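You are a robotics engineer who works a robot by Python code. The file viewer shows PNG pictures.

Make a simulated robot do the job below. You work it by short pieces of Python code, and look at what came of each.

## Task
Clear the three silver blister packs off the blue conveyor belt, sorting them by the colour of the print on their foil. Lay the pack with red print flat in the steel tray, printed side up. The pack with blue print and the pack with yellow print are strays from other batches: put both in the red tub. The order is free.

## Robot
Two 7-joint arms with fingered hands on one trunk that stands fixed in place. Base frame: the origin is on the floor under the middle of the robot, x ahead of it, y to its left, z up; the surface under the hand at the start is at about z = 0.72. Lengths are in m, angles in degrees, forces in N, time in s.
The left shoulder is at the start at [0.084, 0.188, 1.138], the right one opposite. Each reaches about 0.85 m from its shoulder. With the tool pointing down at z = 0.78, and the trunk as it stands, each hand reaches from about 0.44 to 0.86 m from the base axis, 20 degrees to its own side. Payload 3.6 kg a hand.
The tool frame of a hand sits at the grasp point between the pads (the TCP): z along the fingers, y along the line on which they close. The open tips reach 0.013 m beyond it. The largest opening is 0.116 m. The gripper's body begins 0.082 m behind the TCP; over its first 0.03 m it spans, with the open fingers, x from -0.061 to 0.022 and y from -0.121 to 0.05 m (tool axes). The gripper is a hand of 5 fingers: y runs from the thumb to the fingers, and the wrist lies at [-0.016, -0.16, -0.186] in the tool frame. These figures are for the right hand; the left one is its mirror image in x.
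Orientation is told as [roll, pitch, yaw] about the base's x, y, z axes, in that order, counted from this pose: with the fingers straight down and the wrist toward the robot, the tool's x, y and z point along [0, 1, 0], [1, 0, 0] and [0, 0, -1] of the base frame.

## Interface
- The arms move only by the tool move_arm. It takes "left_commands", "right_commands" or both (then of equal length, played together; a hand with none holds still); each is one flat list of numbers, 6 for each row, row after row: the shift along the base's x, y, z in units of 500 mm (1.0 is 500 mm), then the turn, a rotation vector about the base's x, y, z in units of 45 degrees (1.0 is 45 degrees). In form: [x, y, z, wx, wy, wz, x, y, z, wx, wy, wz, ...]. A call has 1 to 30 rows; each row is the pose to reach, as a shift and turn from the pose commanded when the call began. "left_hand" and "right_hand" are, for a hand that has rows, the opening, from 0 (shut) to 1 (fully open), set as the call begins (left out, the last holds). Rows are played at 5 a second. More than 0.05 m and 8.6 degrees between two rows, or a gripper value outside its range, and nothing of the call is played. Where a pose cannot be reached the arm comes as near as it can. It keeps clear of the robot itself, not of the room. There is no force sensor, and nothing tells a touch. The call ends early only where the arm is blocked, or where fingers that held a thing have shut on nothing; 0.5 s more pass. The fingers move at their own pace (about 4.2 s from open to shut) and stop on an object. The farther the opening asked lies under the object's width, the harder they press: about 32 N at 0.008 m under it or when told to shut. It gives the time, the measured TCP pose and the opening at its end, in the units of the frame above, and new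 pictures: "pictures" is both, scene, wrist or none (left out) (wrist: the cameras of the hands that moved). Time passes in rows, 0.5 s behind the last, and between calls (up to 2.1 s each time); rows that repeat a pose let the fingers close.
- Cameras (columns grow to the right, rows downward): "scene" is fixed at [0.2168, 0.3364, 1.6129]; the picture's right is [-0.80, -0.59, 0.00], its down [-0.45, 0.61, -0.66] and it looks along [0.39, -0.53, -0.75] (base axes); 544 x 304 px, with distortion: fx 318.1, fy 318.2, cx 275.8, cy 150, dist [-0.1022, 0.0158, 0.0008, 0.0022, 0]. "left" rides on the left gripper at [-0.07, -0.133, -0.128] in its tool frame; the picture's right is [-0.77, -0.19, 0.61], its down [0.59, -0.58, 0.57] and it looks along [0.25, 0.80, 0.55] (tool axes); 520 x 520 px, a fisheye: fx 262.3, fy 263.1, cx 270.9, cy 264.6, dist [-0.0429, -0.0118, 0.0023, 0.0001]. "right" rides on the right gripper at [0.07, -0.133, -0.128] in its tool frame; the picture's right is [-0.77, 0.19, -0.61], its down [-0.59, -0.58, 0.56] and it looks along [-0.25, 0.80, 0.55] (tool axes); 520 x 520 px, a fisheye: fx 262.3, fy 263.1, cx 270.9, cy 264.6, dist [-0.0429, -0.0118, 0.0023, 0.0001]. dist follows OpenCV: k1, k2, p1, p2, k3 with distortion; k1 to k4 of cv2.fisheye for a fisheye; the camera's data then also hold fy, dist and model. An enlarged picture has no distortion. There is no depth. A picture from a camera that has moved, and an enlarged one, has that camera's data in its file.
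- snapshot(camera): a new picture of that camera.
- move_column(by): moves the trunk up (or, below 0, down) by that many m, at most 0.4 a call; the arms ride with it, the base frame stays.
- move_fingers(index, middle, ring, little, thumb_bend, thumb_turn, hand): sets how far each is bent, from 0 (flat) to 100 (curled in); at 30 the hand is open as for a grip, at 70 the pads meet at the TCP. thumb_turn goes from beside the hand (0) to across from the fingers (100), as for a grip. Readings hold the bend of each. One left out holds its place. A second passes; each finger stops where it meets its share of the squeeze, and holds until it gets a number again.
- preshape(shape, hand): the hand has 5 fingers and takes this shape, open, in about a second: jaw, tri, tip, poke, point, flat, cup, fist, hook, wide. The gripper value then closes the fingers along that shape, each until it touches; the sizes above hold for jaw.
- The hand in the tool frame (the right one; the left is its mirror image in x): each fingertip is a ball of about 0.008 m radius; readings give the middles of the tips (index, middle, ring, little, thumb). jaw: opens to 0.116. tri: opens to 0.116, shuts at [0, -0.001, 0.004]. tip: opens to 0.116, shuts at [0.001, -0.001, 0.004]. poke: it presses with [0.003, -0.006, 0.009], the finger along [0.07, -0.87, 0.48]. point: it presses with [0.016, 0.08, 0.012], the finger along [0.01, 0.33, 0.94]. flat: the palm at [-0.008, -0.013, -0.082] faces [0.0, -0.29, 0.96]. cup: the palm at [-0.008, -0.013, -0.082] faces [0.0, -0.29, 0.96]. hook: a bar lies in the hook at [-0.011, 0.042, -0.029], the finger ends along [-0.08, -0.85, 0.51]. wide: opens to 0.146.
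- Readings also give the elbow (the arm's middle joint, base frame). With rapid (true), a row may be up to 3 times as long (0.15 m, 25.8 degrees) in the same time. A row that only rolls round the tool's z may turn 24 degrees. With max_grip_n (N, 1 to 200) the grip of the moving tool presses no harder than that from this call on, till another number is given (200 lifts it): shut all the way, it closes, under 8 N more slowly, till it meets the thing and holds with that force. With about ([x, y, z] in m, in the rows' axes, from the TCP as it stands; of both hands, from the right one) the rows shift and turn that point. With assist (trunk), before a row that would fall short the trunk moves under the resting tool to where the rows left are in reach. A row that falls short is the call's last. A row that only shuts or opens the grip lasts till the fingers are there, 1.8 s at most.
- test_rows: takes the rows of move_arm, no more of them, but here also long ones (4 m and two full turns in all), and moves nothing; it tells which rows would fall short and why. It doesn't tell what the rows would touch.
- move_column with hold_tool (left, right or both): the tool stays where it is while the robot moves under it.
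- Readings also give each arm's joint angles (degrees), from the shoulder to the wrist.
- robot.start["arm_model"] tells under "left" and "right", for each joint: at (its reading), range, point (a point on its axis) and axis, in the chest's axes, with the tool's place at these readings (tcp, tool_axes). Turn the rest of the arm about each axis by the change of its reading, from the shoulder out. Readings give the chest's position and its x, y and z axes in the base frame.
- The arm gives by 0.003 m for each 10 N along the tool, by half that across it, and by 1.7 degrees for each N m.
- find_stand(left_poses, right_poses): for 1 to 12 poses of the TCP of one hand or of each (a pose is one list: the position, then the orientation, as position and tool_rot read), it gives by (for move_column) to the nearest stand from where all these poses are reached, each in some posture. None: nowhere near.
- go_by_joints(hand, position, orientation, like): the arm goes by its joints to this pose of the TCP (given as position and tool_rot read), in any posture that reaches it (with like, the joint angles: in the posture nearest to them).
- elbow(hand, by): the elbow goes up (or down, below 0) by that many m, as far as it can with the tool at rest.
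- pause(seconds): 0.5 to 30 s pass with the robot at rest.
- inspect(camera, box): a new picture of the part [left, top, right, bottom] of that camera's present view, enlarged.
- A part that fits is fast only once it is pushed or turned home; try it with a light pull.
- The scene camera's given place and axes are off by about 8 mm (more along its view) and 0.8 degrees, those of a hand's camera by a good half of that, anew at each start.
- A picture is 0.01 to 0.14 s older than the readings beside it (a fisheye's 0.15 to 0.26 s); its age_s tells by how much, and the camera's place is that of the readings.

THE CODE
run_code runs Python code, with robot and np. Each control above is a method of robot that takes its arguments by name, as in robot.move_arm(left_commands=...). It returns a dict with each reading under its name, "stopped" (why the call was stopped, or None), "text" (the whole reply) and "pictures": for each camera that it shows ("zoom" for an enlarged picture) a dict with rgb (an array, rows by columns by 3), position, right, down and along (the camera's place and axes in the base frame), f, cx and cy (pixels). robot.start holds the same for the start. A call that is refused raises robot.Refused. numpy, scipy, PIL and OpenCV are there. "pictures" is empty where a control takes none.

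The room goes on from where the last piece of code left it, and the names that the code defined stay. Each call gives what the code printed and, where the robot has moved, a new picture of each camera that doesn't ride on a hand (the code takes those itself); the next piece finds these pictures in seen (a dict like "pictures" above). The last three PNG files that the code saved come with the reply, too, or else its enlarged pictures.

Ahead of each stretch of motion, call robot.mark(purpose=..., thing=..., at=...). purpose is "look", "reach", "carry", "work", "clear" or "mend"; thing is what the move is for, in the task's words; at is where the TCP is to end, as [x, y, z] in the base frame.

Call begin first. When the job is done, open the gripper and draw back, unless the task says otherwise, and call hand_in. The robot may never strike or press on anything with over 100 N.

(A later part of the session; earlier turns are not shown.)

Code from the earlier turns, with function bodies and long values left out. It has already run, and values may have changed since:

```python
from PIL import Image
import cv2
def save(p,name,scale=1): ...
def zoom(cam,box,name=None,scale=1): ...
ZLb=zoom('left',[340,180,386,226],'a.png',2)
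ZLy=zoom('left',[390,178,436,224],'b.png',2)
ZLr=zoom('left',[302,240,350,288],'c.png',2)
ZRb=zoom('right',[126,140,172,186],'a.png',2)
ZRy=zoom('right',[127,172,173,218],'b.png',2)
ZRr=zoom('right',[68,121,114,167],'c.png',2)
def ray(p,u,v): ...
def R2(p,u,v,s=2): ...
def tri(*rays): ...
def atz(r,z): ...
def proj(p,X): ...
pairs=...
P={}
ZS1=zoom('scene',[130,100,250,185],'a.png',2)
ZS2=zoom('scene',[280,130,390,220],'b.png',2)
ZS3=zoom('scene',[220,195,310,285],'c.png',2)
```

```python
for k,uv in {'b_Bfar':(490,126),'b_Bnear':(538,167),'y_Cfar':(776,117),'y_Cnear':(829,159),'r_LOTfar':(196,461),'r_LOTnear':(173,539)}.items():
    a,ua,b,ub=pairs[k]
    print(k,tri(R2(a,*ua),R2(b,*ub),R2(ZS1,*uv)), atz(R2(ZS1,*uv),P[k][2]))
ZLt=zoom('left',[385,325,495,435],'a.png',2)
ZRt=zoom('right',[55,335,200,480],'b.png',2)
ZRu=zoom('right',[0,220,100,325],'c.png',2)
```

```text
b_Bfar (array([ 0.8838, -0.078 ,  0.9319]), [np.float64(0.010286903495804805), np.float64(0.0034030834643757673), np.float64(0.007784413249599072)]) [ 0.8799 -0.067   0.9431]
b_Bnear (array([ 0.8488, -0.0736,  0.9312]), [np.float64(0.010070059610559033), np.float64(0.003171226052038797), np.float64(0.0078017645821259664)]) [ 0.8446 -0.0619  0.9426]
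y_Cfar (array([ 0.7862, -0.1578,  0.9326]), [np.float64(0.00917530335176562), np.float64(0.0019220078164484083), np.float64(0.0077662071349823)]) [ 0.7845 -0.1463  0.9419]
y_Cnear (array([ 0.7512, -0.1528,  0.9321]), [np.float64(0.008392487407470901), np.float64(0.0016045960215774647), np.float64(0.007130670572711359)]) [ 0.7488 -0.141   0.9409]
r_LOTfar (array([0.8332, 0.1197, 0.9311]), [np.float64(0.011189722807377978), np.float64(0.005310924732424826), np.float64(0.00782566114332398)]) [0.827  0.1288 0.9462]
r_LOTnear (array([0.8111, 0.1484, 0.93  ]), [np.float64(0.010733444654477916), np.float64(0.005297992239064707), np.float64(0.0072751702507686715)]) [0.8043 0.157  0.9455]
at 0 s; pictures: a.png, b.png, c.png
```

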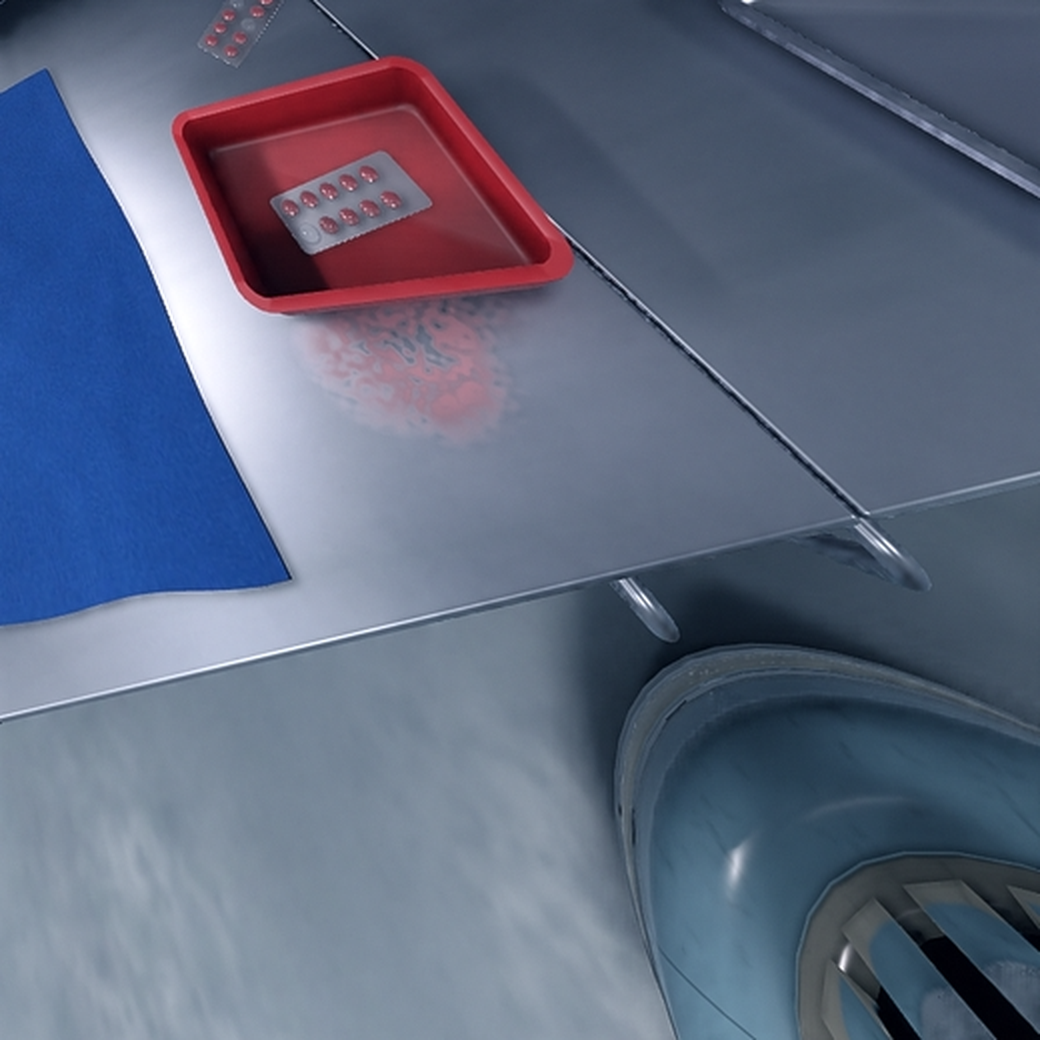

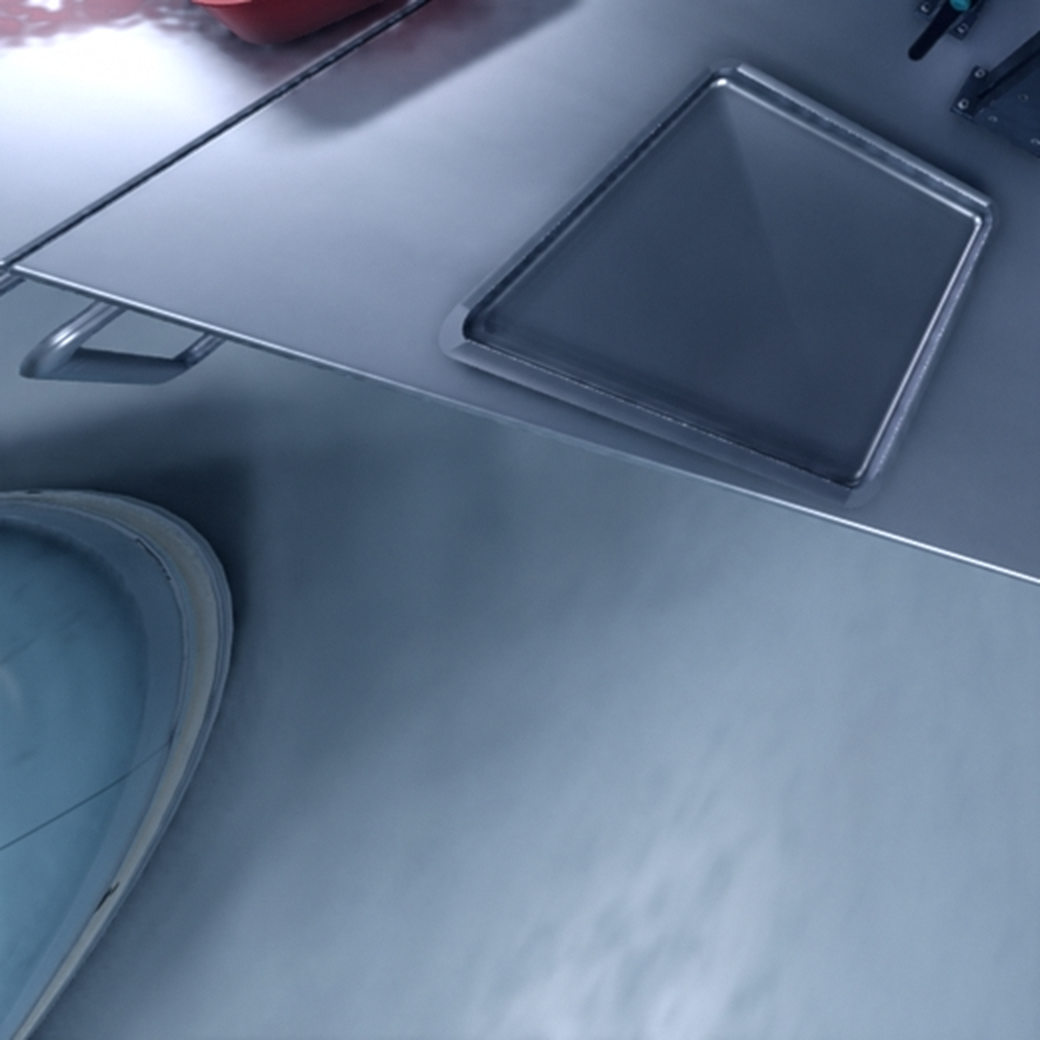

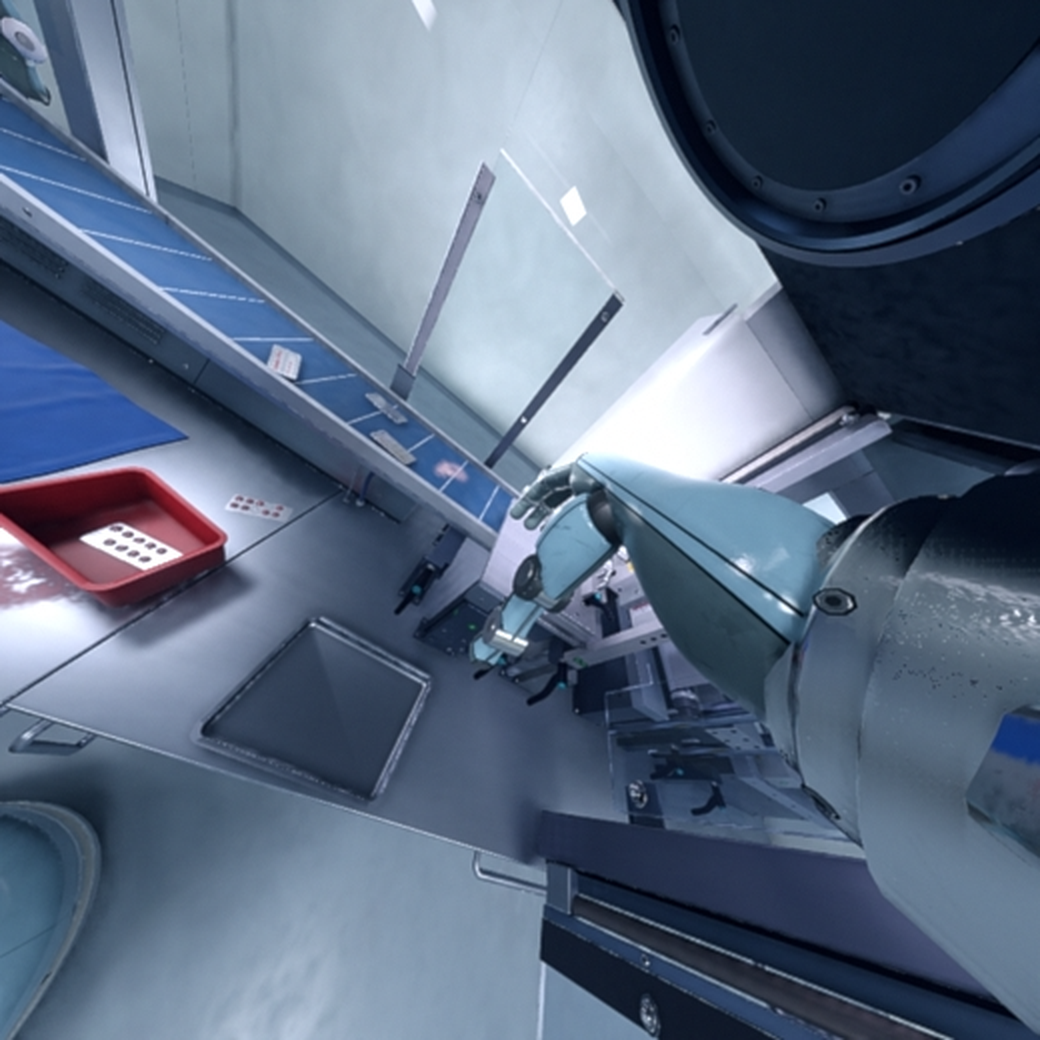

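```python
obs={}
for k,(a,ua,b,ub) in pairs.items(): obs[k]=[('L',a,ua),('R',b,ub)]
for k,uv in {'b_Bfar':(490,126),'b_Bnear':(538,167),'y_Cfar':(776,117),'y_Cnear':(829,159),'r_LOTfar':(196,461),'r_LOTnear':(173,539),'line_b_far':(366,168)}.items(): obs[k].append(('S',ZS1,uv))
obs['tray_farL']=[('S',ZS2,(254,366)),('R',ZRt,(728,56))]
obs['tray_farR']=[('S',ZS2,(510,79)),('R',ZRt,(1003,205))]
obs['tray_nearR']=[('S',ZS2,(777,221)),('R',ZRt,(868,512))]
obs['tray_nearL']=[('S',ZS2,(531,543)),('R',ZRt,(428,345))]
obs['seam_edge']=[('S',ZS3,(866,381)),('R',ZRt,(9,265)),('L',ZLt,(862,514))]
obs['tubpack1']=[('S',ZS3,(495,226)),('L',ZLt,(385,149)),('R',ZRu,(185,554))]
obs['tubpack2']=[('S',ZS3,(553,270)),('L',ZLt,(434,204)),('R',ZRu,(144,571))]
obs['tubpack3']=[('S',ZS3,(438,410)),('L',ZLt,(308,255)),('R',ZRu,(79,537))]
obs['tub_nearR']=[('S',ZS3,(684,228)),('L',ZLt,(590,272)),('R',ZRu,(92,598))]
obs['tub_nearL']=[('S',ZS3,(398,470)),('L',ZLt,(256,316))]
obs['tub_farR']=[('L',ZLt,(408,51)),('R',ZRu,(235,540))]
obs['tub_farL']=[('L',ZLt,(168,115)),('R',ZRu,(143,464))]
obs['cloth_far']=[('L',ZLt,(47,69)),('R',ZRu,(188,438))]
obs['bolt']=[('S',ZS2,(348,120)),('R',ZRt,(963,104))]
for k,o in obs.items():
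    X,e=tri(*[R2(p,*uv) for c,p,uv in o]);print(k,X,np.round(e,4))
from scipy.optimize import least_squares
from scipy.spatial.transform import Rotation as Rot
CAL={'L':np.zeros(6),'R':np.zeros(6),'S':np.zeros(6)}
def corr(p,c):
    B=np.stack([p['right'],p['down'],p['along']],1)
    B2=B@Rot.from_rotvec(c[3:]).as_matrix()
    q=dict(p);q['position']=p['position']+B@c[:3];q['right'],q['down'],q['along']=B2.T
    return q
def bundle(obs,extra=None):
    keys=list(obs)
    X0=[tri(*[R2(p,*uv) for c,p,uv in obs[k]])[0] for k in keys]
    loc=[]
    for i,k in enumerate(keys):
        for c,p,uv in obs[k]:
            B=np.stack([p['right'],p['down'],p['along']],1)
            o,d=R2(p,*uv); sig=max(0.0006,1.5/p['f'])*(3 if k.startswith(('tub_','tray_')) else 1)
            loc.append((i,'LRS'.index(c),o,B,B.T@d,sig))
    def f(x):
        C=x[:18].reshape(3,6);X=x[18:].reshape(-1,3);Rm=Rot.from_rotvec(C[:,3:]).as_matrix();r=[]
        for i,c,o,B,d,sig in loc:
            v=X[i]-(o+B@C[c,:3]);v/=np.linalg.norm(v)
            r+=list((v-B@Rm[c]@d)/sig)
        for c,s in enumerate([0.55,0.55,1]):
            r+=list(C[c,:3]/(np.array([.005,.005,.008])*s))+list(C[c,3:]/(np.radians(0.5)*s))
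        if extra: r+=extra(dict(zip(keys,X)))
        return np.array(r)
    s=least_squares(f,np.r_[np.zeros(18),np.ravel(X0)],loss='soft_l1',f_scale=2)
    cov=np.linalg.inv(s.jac.T@s.jac);sd=np.sqrt(np.diag(cov))
    return dict(zip('LRS',s.x[:18].reshape(3,6))),dict(zip(keys,s.x[18:].reshape(-1,3))),dict(zip(keys,sd[18:].reshape(-1,3))),s
def ex(X):
    zs=np.array([X[k][2] for k in X if k[:2] in('b_','y_','r_')])
    return list((zs-zs.mean())/0.0007)+[(X['seam_edge'][2]-0.72)/0.004,(X['seam_edge'][2]-X['cloth_far'][2])/0.002]
CAL,X,SD,s=bundle(obs,ex)
print(s.cost)
for c in CAL: print(c,CAL[c][:3],np.degrees(CAL[c][3:]))
for k in X: print(k,X[k],SD[k])
```

```text
b_LOTfar [ 0.8708 -0.0018  0.9445] [0.0023 0.0023]
b_LOTnear [0.8385 0.0027 0.9436] [0.0025 0.0025]
b_Bnear [ 0.8488 -0.0736  0.9312] [0.0101 0.0032 0.0078]
b_Bfar [ 0.8838 -0.078   0.9319] [0.0103 0.0034 0.0078]
y_LOTfar [ 0.7824 -0.079   0.9432] [0.0018 0.0018]
y_LOTnear [ 0.7504 -0.0738  0.9417] [0.002 0.002]
y_Cnear [ 0.7512 -0.1528  0.9321] [0.0084 0.0016 0.0071]
y_Cfar [ 0.7862 -0.1578  0.9326] [0.0092 0.0019 0.0078]
r_LOTfar [0.8332 0.1197 0.9311] [0.0112 0.0053 0.0078]
r_LOTnear [0.8111 0.1484 0.93  ] [0.0107 0.0053 0.0073]
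r_Cfar [0.7476 0.0592 0.9445] [0.0017 0.0017]
line_b_far [ 0.9156 -0.0321  0.9238] [0.0108 0.004  0.0078]
tray_farL [ 0.5368 -0.1951  0.725 ] [0.0015 0.0015]
tray_farR [ 0.531  -0.4414  0.7256] [0.002 0.002]
tray_nearR [ 0.3621 -0.4363  0.7285] [0.0054 0.0054]
tray_nearL [ 0.3697 -0.188   0.7293] [0.0056 0.0056]
seam_edge [ 0.3519 -0.0427  0.7178] [0.008  0.0025 0.0075]
tubpack1 [ 0.5274 -0.0016  0.7242] [0.0085 0.0097 0.0021]
tubpack2 [0.4898 0.0014 0.7303] [0.0095 0.0099 0.0039]
tubpack3 [0.4927 0.0819 0.7246] [0.0078 0.0091 0.003 ]
tub_nearR [ 0.4377 -0.0253  0.7863] [0.0094 0.0078 0.0043]
tub_nearL [0.4751 0.1241 0.7608] [0.0083 0.0083]
tub_farR [ 0.5466 -0.0523  0.7981] [0.0006 0.0006]
tub_farL [0.5718 0.0925 0.8102] [0.0003 0.0003]
cloth_far [0.6795 0.1696 0.7447] [0.0003 0.0003]
bolt [ 0.5927 -0.3721  0.7114] [0.0027 0.0027]
7.33722545425112
L [-0.0033 -0.0001 -0.0012] [-0.0829 -0.2898  0.0319]
R [0.     0.0016 0.0026] [-0.2464  0.1618 -0.0489]
S [ 0.0021 -0.0001  0.0083] [ 0.1795  0.5259 -0.3545]
b_LOTfar [0.8891 0.0012 0.9325] [0.0057 0.003  0.0037]
b_LOTnear [0.8549 0.0057 0.9321] [0.0054 0.0029 0.0037]
b_Bnear [ 0.8445 -0.0771  0.9322] [0.0053 0.0028 0.0037]
b_Bfar [ 0.8794 -0.0813  0.9324] [0.0056 0.0028 0.0037]
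y_LOTfar [ 0.7957 -0.0788  0.9327] [0.0048 0.0027 0.0036]
y_LOTnear [ 0.7619 -0.0735  0.932 ] [0.0046 0.0026 0.0036]
y_Cnear [ 0.7493 -0.1563  0.9321] [0.0045 0.0026 0.0036]
y_Cfar [ 0.7835 -0.1612  0.9324] [0.0048 0.0027 0.0037]
r_LOTfar [0.8275 0.1146 0.9324] [0.0052 0.0034 0.0037]
r_LOTnear [0.8051 0.1431 0.9322] [0.005  0.0035 0.0037]
r_Cfar [0.7618 0.0642 0.9324] [0.0046 0.003  0.0037]
line_b_far [ 0.9102 -0.0358  0.9248] [0.006 0.003 0.004]
tray_farL [ 0.5289 -0.201   0.7352] [0.0073 0.008  0.015 ]
tray_farR [ 0.5212 -0.4389  0.7434] [0.0093 0.0162 0.0218]
tray_nearR [ 0.3587 -0.4357  0.7426] [0.0061 0.0147 0.02  ]
tray_nearL [ 0.3673 -0.1937  0.7386] [0.0054 0.0074 0.0139]
seam_edge [ 0.3504 -0.0468  0.7199] [0.0034 0.0032 0.0036]
tubpack1 [ 0.5247 -0.006   0.725 ] [0.0046 0.0039 0.0093]
tubpack2 [ 0.489  -0.0034  0.7289] [0.0042 0.0038 0.0091]
tubpack3 [0.4896 0.0771 0.7283] [0.0041 0.0036 0.0087]
tub_nearR [ 0.4372 -0.0287  0.7891] [0.0063 0.0081 0.0195]
tub_nearL [0.4672 0.1223 0.7893] [0.0075 0.006  0.0219]
tub_farR [ 0.5519 -0.0514  0.7846] [0.014  0.0099 0.0362]
tub_farL [0.5796 0.0986 0.7938] [0.0186 0.0105 0.0446]
cloth_far [0.6949 0.1811 0.7199] [0.0056 0.005  0.0041]
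bolt [ 0.5825 -0.3727  0.7272] [0.0054 0.0056 0.0089]
at 0 s; pictures: none, as the robot has not moved
```

```python
def C(p,c): return corr(p,CAL[c])
def atx(r,x):
    o,d=r; return o+d*(x-o[0])/d[0]
zb=0.925
# far rail foot & top
for uv in [(0,728),(341,470),(950,0)]: print('foot',atz(R2(C(ZLb,'L'),*uv),zb))
xf=0.913
for uv in [(0,621),(806,0)]: print('top inner',atx(R2(C(ZLb,'L'),*uv),xf))
zt=atx(R2(C(ZLb,'L'),806,0),xf)[2]
for uv in [(0,571),(730,0)]: print('top outer',atz(R2(C(ZLb,'L'),*uv),zt))
for p,uv in [(ZLy,(35,1038)),(ZLy,(1038,342)),(ZLr,(106,1038)),(ZLr,(1038,392))]: print('near inner',atz(R2(C(p,'L'),*uv),zt))
for p,uv in [(ZLy,(160,1038)),(ZLy,(1038,425)),(ZLr,(220,1038)),(ZLr,(1038,473))]: print('near outer',atz(R2(C(p,'L'),*uv),zt))
for p,uv in [(ZS1,(292,613)),(ZS1,(1030,0))]: print('near inner S',atz(R2(C(p,'S'),*uv),zt))
for p,uv in [(ZS1,(0,421)),(ZS1,(537,47))]: print('far foot S',atz(R2(C(p,'S'),*uv),zb))
ZS4=zoom('scene',[230,0,440,160],'a.png',2)
ZS5=zoom('scene',[60,0,280,160],'b.png',2)
ZR2=zoom('right',[140,220,330,420],'c.png',2)
```

```text
foot [0.9123 0.0233 0.925 ]
foot [ 0.9112 -0.0365  0.925 ]
foot [ 0.9114 -0.1369  0.925 ]
top inner [0.913  0.0146 0.9397]
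top inner [ 0.913  -0.1207  0.9388]
top outer [0.9253 0.0094 0.9388]
top outer [ 0.9252 -0.1159  0.9388]
near inner [ 0.7383 -0.0366  0.9388]
near inner [ 0.7377 -0.1603  0.9388]
near inner [0.7391 0.1765 0.9388]
near inner [0.7384 0.0423 0.9388]
near outer [ 0.7267 -0.0452  0.9388]
near outer [ 0.7274 -0.1516  0.9388]
near outer [0.7281 0.1629 0.9388]
near outer [0.7279 0.0479 0.9388]
near inner S [0.7381 0.1404 0.9388]
near inner S [ 0.7395 -0.2856  0.9388]
far foot S [0.9128 0.1453 0.925 ]
far foot S [ 0.9098 -0.1357  0.925 ]
at 0 s; pictures: a.png, b.png, c.png
```

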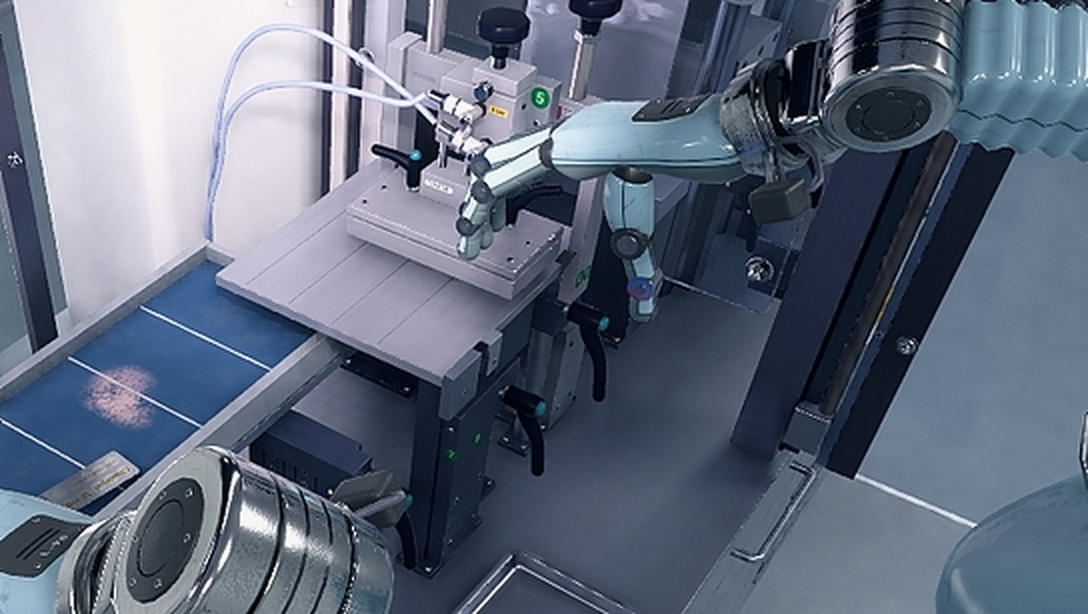

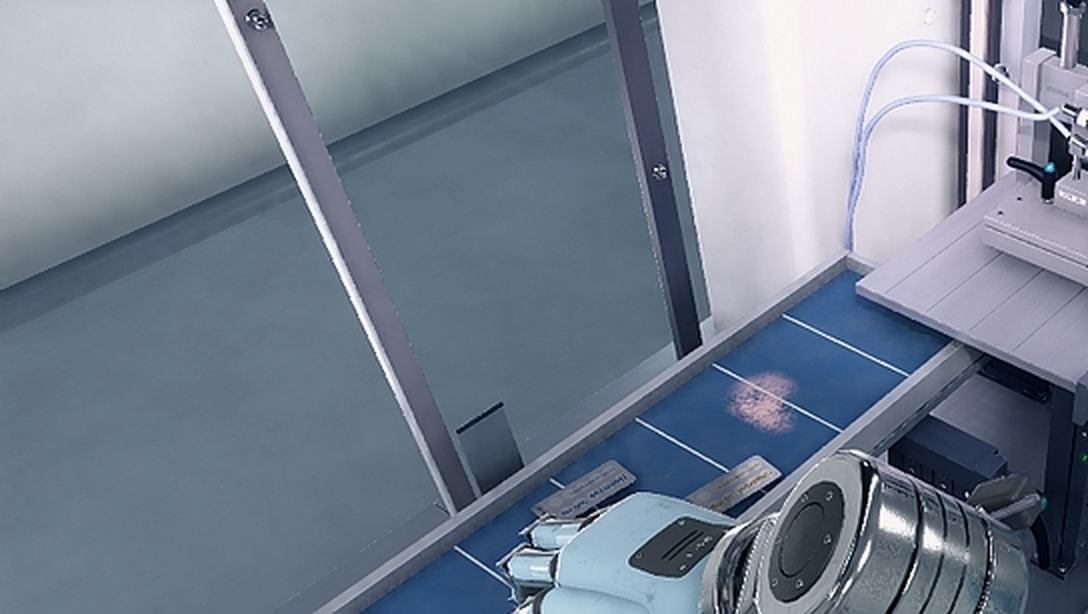

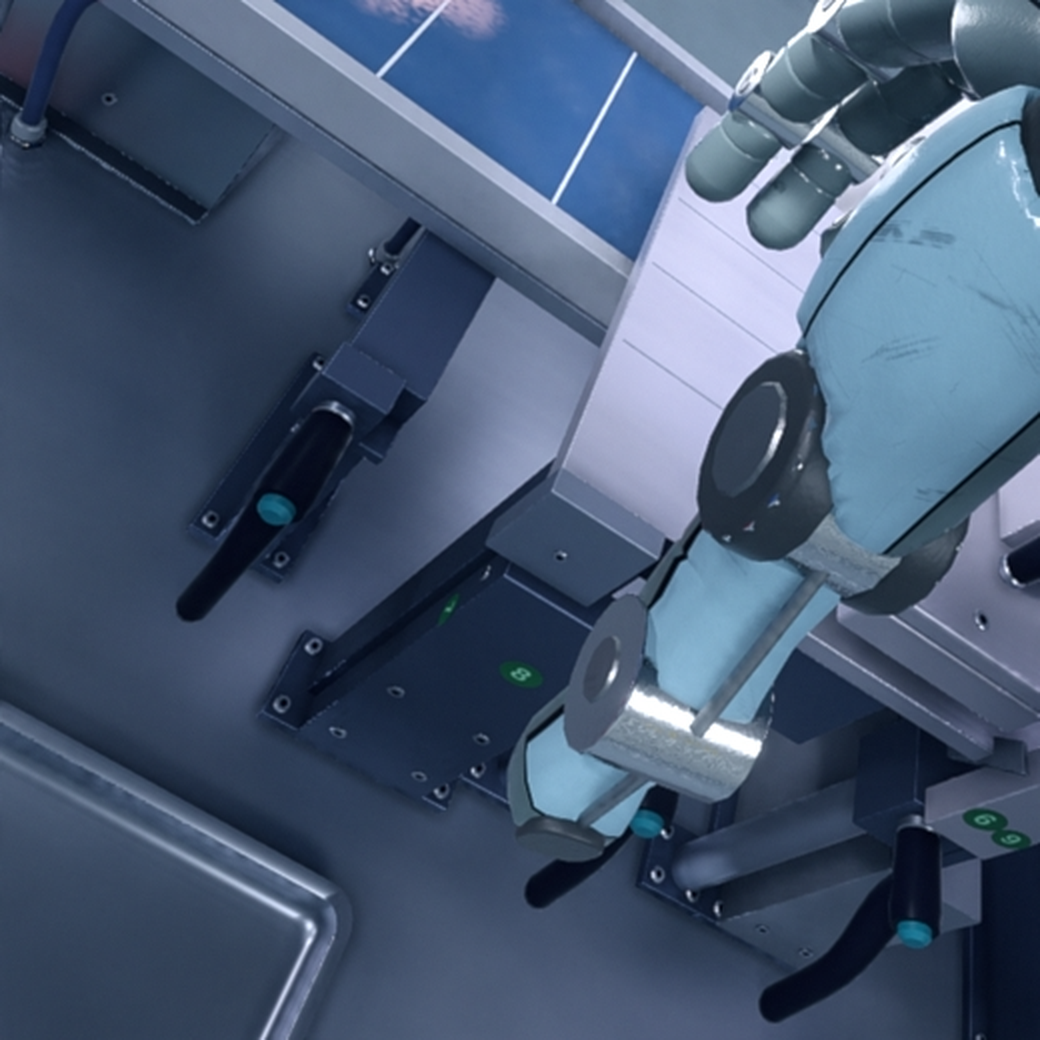

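```python
def fs(**k):
    try:
        r=robot.find_stand(**k); print(k,'->',r['text'])
    except Exception as e: print(k,'ERR',e)
fs(right_poses=[[0.7726,-0.1175,0.942,0,0,81.5]])
fs(right_poses=[[0.867,-0.038,0.942,0,0,83]])
fs(right_poses=[[0.867,-0.038,0.942,0,0,-7]])
fs(left_poses=[[0.867,-0.038,0.942,0,0,-7]])
fs(left_poses=[[0.7835,0.1036,0.942,0,0,-52.5]])
fs(left_poses=[[0.7726,-0.1175,0.942,0,0,-98.5]])
fs(left_poses=[[0.445,-0.29,0.742,0,0,-70]])
fs(left_poses=[[0.7835,0.1036,0.942,0,0,-52.5],[0.445,-0.29,0.742,0,0,-70]])
fs(right_poses=[[0.7726,-0.1175,0.942,0,0,81.5],[0.51,0.035,0.77,0,0,79]])
fs(right_poses=[[0.867,-0.038,0.942,0,0,-7],[0.51,0.035,0.77,0,0,-11]])
fs(left_poses=[[0.867,-0.038,0.942,0,0,-7],[0.51,0.035,0.77,0,0,-11]])
```

```text
{'right_poses': [[0.7726, -0.1175, 0.942, 0, 0, 81.5]]} -> by: None
{'right_poses': [[0.867, -0.038, 0.942, 0, 0, 83]]} -> by: None
{'right_poses': [[0.867, -0.038, 0.942, 0, 0, -7]]} -> by: None
{'left_poses': [[0.867, -0.038, 0.942, 0, 0, -7]]} -> by: None
{'left_poses': [[0.7835, 0.1036, 0.942, 0, 0, -52.5]]} -> by: None
{'left_poses': [[0.7726, -0.1175, 0.942, 0, 0, -98.5]]} -> by: None
{'left_poses': [[0.445, -0.29, 0.742, 0, 0, -70]]} -> by: -0.1
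{'left_poses': [[0.7835, 0.1036, 0.942, 0, 0, -52.5], [0.445, -0.29, 0.742, 0, 0, -70]]} -> by: None
{'right_poses': [[0.7726, -0.1175, 0.942, 0, 0, 81.5], [0.51, 0.035, 0.77, 0, 0, 79]]} -> by: None
{'right_poses': [[0.867, -0.038, 0.942, 0, 0, -7], [0.51, 0.035, 0.77, 0, 0, -11]]} -> by: None
{'left_poses': [[0.867, -0.038, 0.942, 0, 0, -7], [0.51, 0.035, 0.77, 0, 0, -11]]} -> by: None
at 0 s; pictures: scene
```

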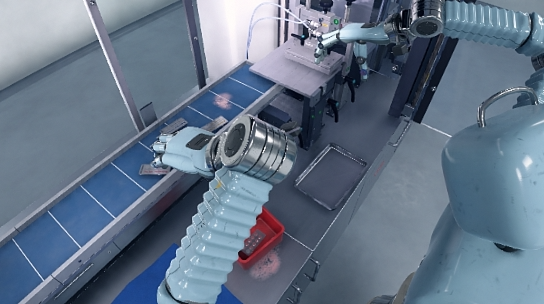

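```python
B0=np.array([[0,1,0],[1,0,0],[0,0,-1.]]).T
def Rm(rpy): return Rot.from_euler('xyz',rpy,degrees=True)
def toolaxes(rpy): return Rm(rpy).as_matrix()@B0
cur={'left':(np.array(robot.start['left_position']),Rm(robot.start['left_tool_rot'])),'right':(np.array(robot.start['right_position']),Rm(robot.start['right_tool_rot']))}
def row(hand,p,R):
    p0,R0_=cur[hand]
    return list((np.array(p)-p0)/0.5)+list(np.degrees((R*R0_.inv()).as_rotvec())/45)
def test(hand,*poses):
    rows=sum([row(hand,p[:3],Rm(p[3:])) for p in poses],[])
    r=robot.test_rows(**{hand+'_commands':[float(x) for x in rows]}); return r
for h,p in [('right',[0.7726,-0.1175,0.942,0,0,81.5]),('right',[0.7726,-0.1175,0.942,0,0,-8]),('right',[0.867,-0.038,0.942,0,0,-7]),('left',[0.867,-0.038,0.942,0,0,-7]),('left',[0.7835,0.1036,0.942,0,0,-52.5])]:
    print(h,p,test(h,p)['text'])
```

```text
right [0.7726, -0.1175, 0.942, 0, 0, 81.5] right hand would fall short: row 1 (row 1: the arm is stretched; short by 0.074 m and 15.0 degrees; no clear posture reaches the last pose from here; with assist the robot looks for a place from which the rows are in reach)
right fingertips at the last pose, as now bent (base frame): [[0.774, -0.05, 0.938], [0.793, -0.053, 0.938], [0.811, -0.056, 0.943], [0.827, -0.058, 0.963], [0.764, -0.183, 0.939]]
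right [0.7726, -0.1175, 0.942, 0, 0, -8] every row is in reach
right fingertips at the last pose, as now bent (base frame): [[0.84, -0.117, 0.938], [0.837, -0.136, 0.938], [0.835, -0.154, 0.943], [0.833, -0.17, 0.963], [0.707, -0.108, 0.939]]
right [0.867, -0.038, 0.942, 0, 0, -7] right hand would fall short: row 1 (row 1: the arm is stretched; short by 0.045 m and 1.0 degrees; the last pose is in reach with the trunk moved by -0.15 m; with assist the robot looks for a place from which the rows are in reach)
right fingertips at the last pose, as now bent (base frame): [[0.935, -0.037, 0.938], [0.932, -0.055, 0.938], [0.93, -0.073, 0.943], [0.928, -0.089, 0.963], [0.801, -0.029, 0.939]]
left [0.867, -0.038, 0.942, 0, 0, -7] left hand would fall short: row 1 (row 1: the arm is stretched; short by 0.057 m and 1.0 degrees; no clear posture reaches the last pose from here; with assist the robot looks for a place from which the rows are in reach)
left fingertips at the last pose, as now bent (base frame): [[0.931, -0.054, 0.937], [0.933, -0.036, 0.937], [0.935, -0.018, 0.942], [0.937, -0.002, 0.962], [0.8, -0.029, 0.938]]
left [0.7835, 0.1036, 0.942, 0, 0, -52.5] left hand would fall short: row 1 (row 1: the arm is stretched; short by 0.012 m and 2.0 degrees; the last pose is in reach with the trunk moved by -0.05 m; with assist the robot looks for a place from which the rows are in reach)
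left fingertips at the last pose, as now bent (base frame): [[0.816, 0.046, 0.937], [0.831, 0.058, 0.937], [0.845, 0.069, 0.942], [0.858, 0.079, 0.962], [0.742, 0.157, 0.938]]
at 0 s; pictures: scene
```

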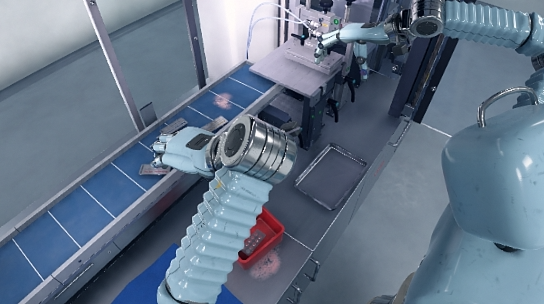

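```python
def t1(h,p): print(h,p,test(h,p)['text'].split('\n')[0].replace('hand would fall short: row 1 (row 1: ','').replace('; with assist the robot looks for a place from which the rows are in reach',''))
for x in [0.82,0.84,0.86,0.87,0.88,0.9,0.92,0.95]: t1('right',[x,-0.188,0.942,0,0,0])
for yaw in [30,45,60,70,75]: t1('right',[0.7726,-0.1175,0.942,0,0,yaw])
for r in [-5,-10,-15,-20,-25,10]: t1('right',[0.7726,-0.1175,0.942,r,0,81.5])
for pi in [-5,-10,-15,-20]: t1('right',[0.867,-0.038,0.942,0,pi,-7])
```

```text
right [0.82, -0.188, 0.942, 0, 0, 0] every row is in reach
right [0.84, -0.188, 0.942, 0, 0, 0] every row is in reach
right [0.86, -0.188, 0.942, 0, 0, 0] right the arm is stretched; short by 0.016 m and 0.0 degrees; the last pose is in reach with the trunk moved by -0.05 m)
right [0.87, -0.188, 0.942, 0, 0, 0] right the arm is stretched; short by 0.028 m and 0.0 degrees; the last pose is in reach with the trunk moved by -0.1 m)
right [0.88, -0.188, 0.942, 0, 0, 0] right the arm is stretched; short by 0.04 m and 0.0 degrees; the last pose is in reach with the trunk moved by -0.15 m)
right [0.9, -0.188, 0.942, 0, 0, 0] right the arm is stretched; short by 0.063 m and 0.0 degrees; no clear posture reaches the last pose from here)
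right [0.92, -0.188, 0.942, 0, 0, 0] right the arm is stretched; short by 0.087 m and 0.0 degrees; no clear posture reaches the last pose from here)
right [0.95, -0.188, 0.942, 0, 0, 0] right the arm is stretched; short by 0.12 m and 0.0 degrees; no clear posture reaches the last pose from here)
right [0.7726, -0.1175, 0.942, 0, 0, 30] every row is in reach
right [0.7726, -0.1175, 0.942, 0, 0, 45] every row is in reach
right [0.7726, -0.1175, 0.942, 0, 0, 60] right the arm is stretched; short by 0.024 m and 3.0 degrees; the last pose is in reach with the trunk moved by -0.1 m)
right [0.7726, -0.1175, 0.942, 0, 0, 70] right the arm is stretched; short by 0.049 m and 8.0 degrees; no clear posture reaches the last pose from here)
right [0.7726, -0.1175, 0.942, 0, 0, 75] right the arm is stretched; short by 0.06 m and 11.0 degrees; no clear posture reaches the last pose from here)
right [0.7726, -0.1175, 0.942, -5, 0, 81.5] right the arm is stretched; short by 0.061 m and 12.0 degrees; no clear posture reaches the last pose from here)
right [0.7726, -0.1175, 0.942, -10, 0, 81.5] right the arm is stretched; short by 0.048 m and 9.0 degrees; no clear posture reaches the last pose from here)
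right [0.7726, -0.1175, 0.942, -15, 0, 81.5] right the arm is stretched; short by 0.034 m and 7.0 degrees; the last pose is in reach with the trunk moved by -0.15 m)
right [0.7726, -0.1175, 0.942, -20, 0, 81.5] right the arm is stretched; short by 0.019 m and 4.0 degrees; the last pose is in reach with the trunk moved by -0.1 m)
right [0.7726, -0.1175, 0.942, -25, 0, 81.5] right the arm is stretched; short by 0.004 m and 1.0 degrees; the last pose is in reach with the trunk moved by -0.05 m)
right [0.7726, -0.1175, 0.942, 10, 0, 81.5] right the arm is stretched; short by 0.097 m and 19.0 degrees; no clear posture reaches the last pose from here)
right [0.867, -0.038, 0.942, 0, -5, -7] right the arm is stretched; short by 0.028 m and 0.0 degrees; the last pose is in reach with the trunk moved by -0.1 m)
right [0.867, -0.038, 0.942, 0, -10, -7] right the arm is stretched; short by 0.013 m and 0.0 degrees; the last pose is in reach with the trunk moved by -0.05 m)
right [0.867, -0.038, 0.942, 0, -15, -7] every row is in reach
right [0.867, -0.038, 0.942, 0, -20, -7] every row is in reach
at 0 s; pictures: scene
```

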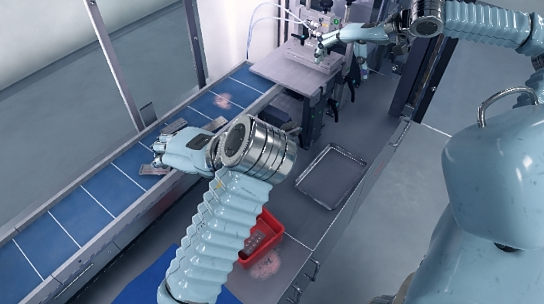

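```python
print('platform corner',tri(R2(C(ZS4,'S'),441,378),R2(C(ZR2,'R'),561,468)))
print('lever',tri(R2(C(ZS4,'S'),409,503),R2(C(ZR2,'R'),275,509)))
last={}
def upd(r,show=True):
    for h in ('left','right'):
        if h+'_position' in r: last[h]=(np.array(r[h+'_position']),Rm(r[h+'_tool_rot']))
    if show: print(r['text'])
    return r
robot.mark(purpose='reach',thing='blister pack with red print',at=[0.7835,0.1036,0.942])
r=upd(robot.move_column(by=-0.15))
r=upd(robot.preshape(shape='tri',hand='left'))
```

```text
platform corner (array([ 0.5952, -0.3749,  0.965 ]), [np.float64(0.0004237284452031442), np.float64(0.0004237284452032113)])
lever (array([ 0.5766, -0.3071,  0.8782]), [np.float64(0.0007705401554480311), np.float64(0.0007705401554478574)])
t: 2.4
left_position: [0.5367, 0.1279, 0.9926]
left_tool_rot: [0.1, 0.0, 0.1]
left_opening: 0.1157
left_shape: jaw
left_bend: [30.0, 30.0, 30.0, 30.0, 30.0, 98.0]
left_fingertips: [[-0.009, 0.0657, 0.0043], [0.0104, 0.0659, 0.0044], [0.0284, 0.066, -0.0006], [0.0439, 0.066, -0.0196], [-0.0002, -0.0669, 0.0041]]
left_joint angles: [93.8, 63.3, -23.5, 129.2, 68.3, -115.5, 69.2]
left_elbow: [0.383, 0.3832, 1.0145]
right_position: [0.4919, -0.3385, 0.9892]
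right_tool_rot: [0.0, 0.1, 0.0]
right_opening: 0.1159
right_shape: jaw
right_bend: [30.0, 30.0, 30.0, 30.0, 30.0, 98.0]
right_fingertips: [[0.0083, 0.0662, 0.0046], [-0.0103, 0.0658, 0.0049], [-0.0282, 0.0661, 0.0001], [-0.0433, 0.0656, -0.0195], [0.0004, -0.0671, 0.0043]]
right_joint angles: [72.1, 138.5, -38.6, 125.8, 110.9, -45.6, 28.2]
right_elbow: [0.0532, -0.4324, 1.1609]
trunk travel left (down, up): [-0.171, 0.592]
chest position: [0.0937, 0.0009, 0.9773]
chest axes: [[0.9503, -0.0001, -0.3113], [0.0001, 1.0, 0.0001], [0.3113, -0.0001, 0.9503]]
t: 3.3
left_position: [0.5377, 0.1268, 0.9916]
left_tool_rot: [0.1, 0.1, 0.1]
left_opening: 0.1067
left_shape: tri
left_bend: [30.0, 30.0, 91.0, 92.0, 36.0, 98.0]
left_fingertips: [[-0.0098, 0.0659, 0.0052], [0.0104, 0.0659, 0.0044], [0.027, -0.024, -0.045], [0.0367, -0.0283, -0.0527], [-0.0002, -0.0669, 0.0041]]
left_joint angles: [93.9, 63.2, -23.6, 129.2, 68.3, -115.6, 69.3]
left_elbow: [0.3829, 0.3817, 1.0173]
right_position: [0.4932, -0.3379, 0.9885]
right_tool_rot: [0.2, 0.1, 0.1]
right_opening: 0.1159
right_shape: jaw
right_bend: [30.0, 30.0, 30.0, 30.0, 30.0, 98.0]
right_fingertips: [[0.0083, 0.0662, 0.0046], [-0.0103, 0.0658, 0.0049], [-0.0282, 0.0661, 0.0001], [-0.0433, 0.0656, -0.0195], [0.0004, -0.0671, 0.0043]]
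right_joint angles: [72.0, 138.4, -38.5, 125.7, 111.0, -45.7, 28.2]
right_elbow: [0.0527, -0.4327, 1.1572]
trunk travel left (down, up): [-0.171, 0.592]
chest position: [0.0938, 0.0009, 0.9772]
chest axes: [[0.9503, 0.0, -0.3114], [0.0, 1.0, 0.0001], [0.3114, -0.0001, 0.9503]]
at 3 s; pictures: scene
```

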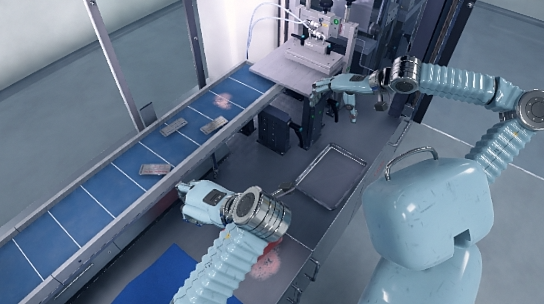

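```python
def zoom_at(cam,pts,margin=1.35,minsz=40):
    c={'left':'L','right':'R','scene':'S'}[cam]
    p=robot.snapshot(camera=cam)['pictures'][cam]
    uv=proj(C(p,c),np.array(pts)); lo=uv.min(0);hi=uv.max(0);m=(lo+hi)/2
    H,W=p['rgb'].shape[:2]
    h=max((hi-lo)[1]*margin,(hi-lo)[0]*margin*H/W,minsz)/2;w=h*W/H
    box=[int(max(0,m[0]-w)),int(max(0,m[1]-h)),int(min(W,m[0]+w+1)),int(min(H,m[1]+h+1))]
    return zoom(cam,box)
X['r_Cnear']=X['r_Cfar']+X['r_LOTnear']-X['r_LOTfar']
CK={'r':['r_LOTfar','r_LOTnear','r_Cnear','r_Cfar'],'b':['b_LOTfar','b_LOTnear','b_Bnear','b_Bfar'],'y':['y_LOTfar','y_LOTnear','y_Cnear','y_Cfar']}
def corners(k): return np.array([X[n] for n in CK[k]])
V={'r':[('L',ZLr),('R',ZRr)],'b':[('L',ZLb),('R',ZRb)],'y':[('L',ZLy),('R',ZRy)]}
for k in 'rby':
    for cam,c in (('scene','S'),('left','L'),('right','R')):
        V[k].append((c,zoom_at(cam,corners(k))))
def overlay(p,c,pts,s=2):
    im=cv2.resize(np.ascontiguousarray(p['rgb']).astype('uint8'),None,fx=s,fy=s,interpolation=cv2.INTER_CUBIC)
    for u,v in proj(C(p,c),pts): cv2.drawMarker(im,(int(round((u+.5)*s-.5)),int(round((v+.5)*s-.5))),(0,255,0),cv2.MARKER_CROSS,9,1)
    return im
for k,n in zip('rby','abc'):
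    ims=[overlay(p,c,corners(k),1) for c,p in V[k][3:]]
    top=overlay(V[k][2][1],'S',corners(k),2)
    bot=np.hstack(ims); bot=np.pad(bot,((0,0),(0,top.shape[1]-bot.shape[1]),(0,0)))
    Image.fromarray(np.vstack([top,bot])).save(n+'.png'); print(top.shape)
```

```text
(614, 1088, 3)
(614, 1088, 3)
(614, 1088, 3)
at 3 s; pictures: a.png, b.png, c.png
```

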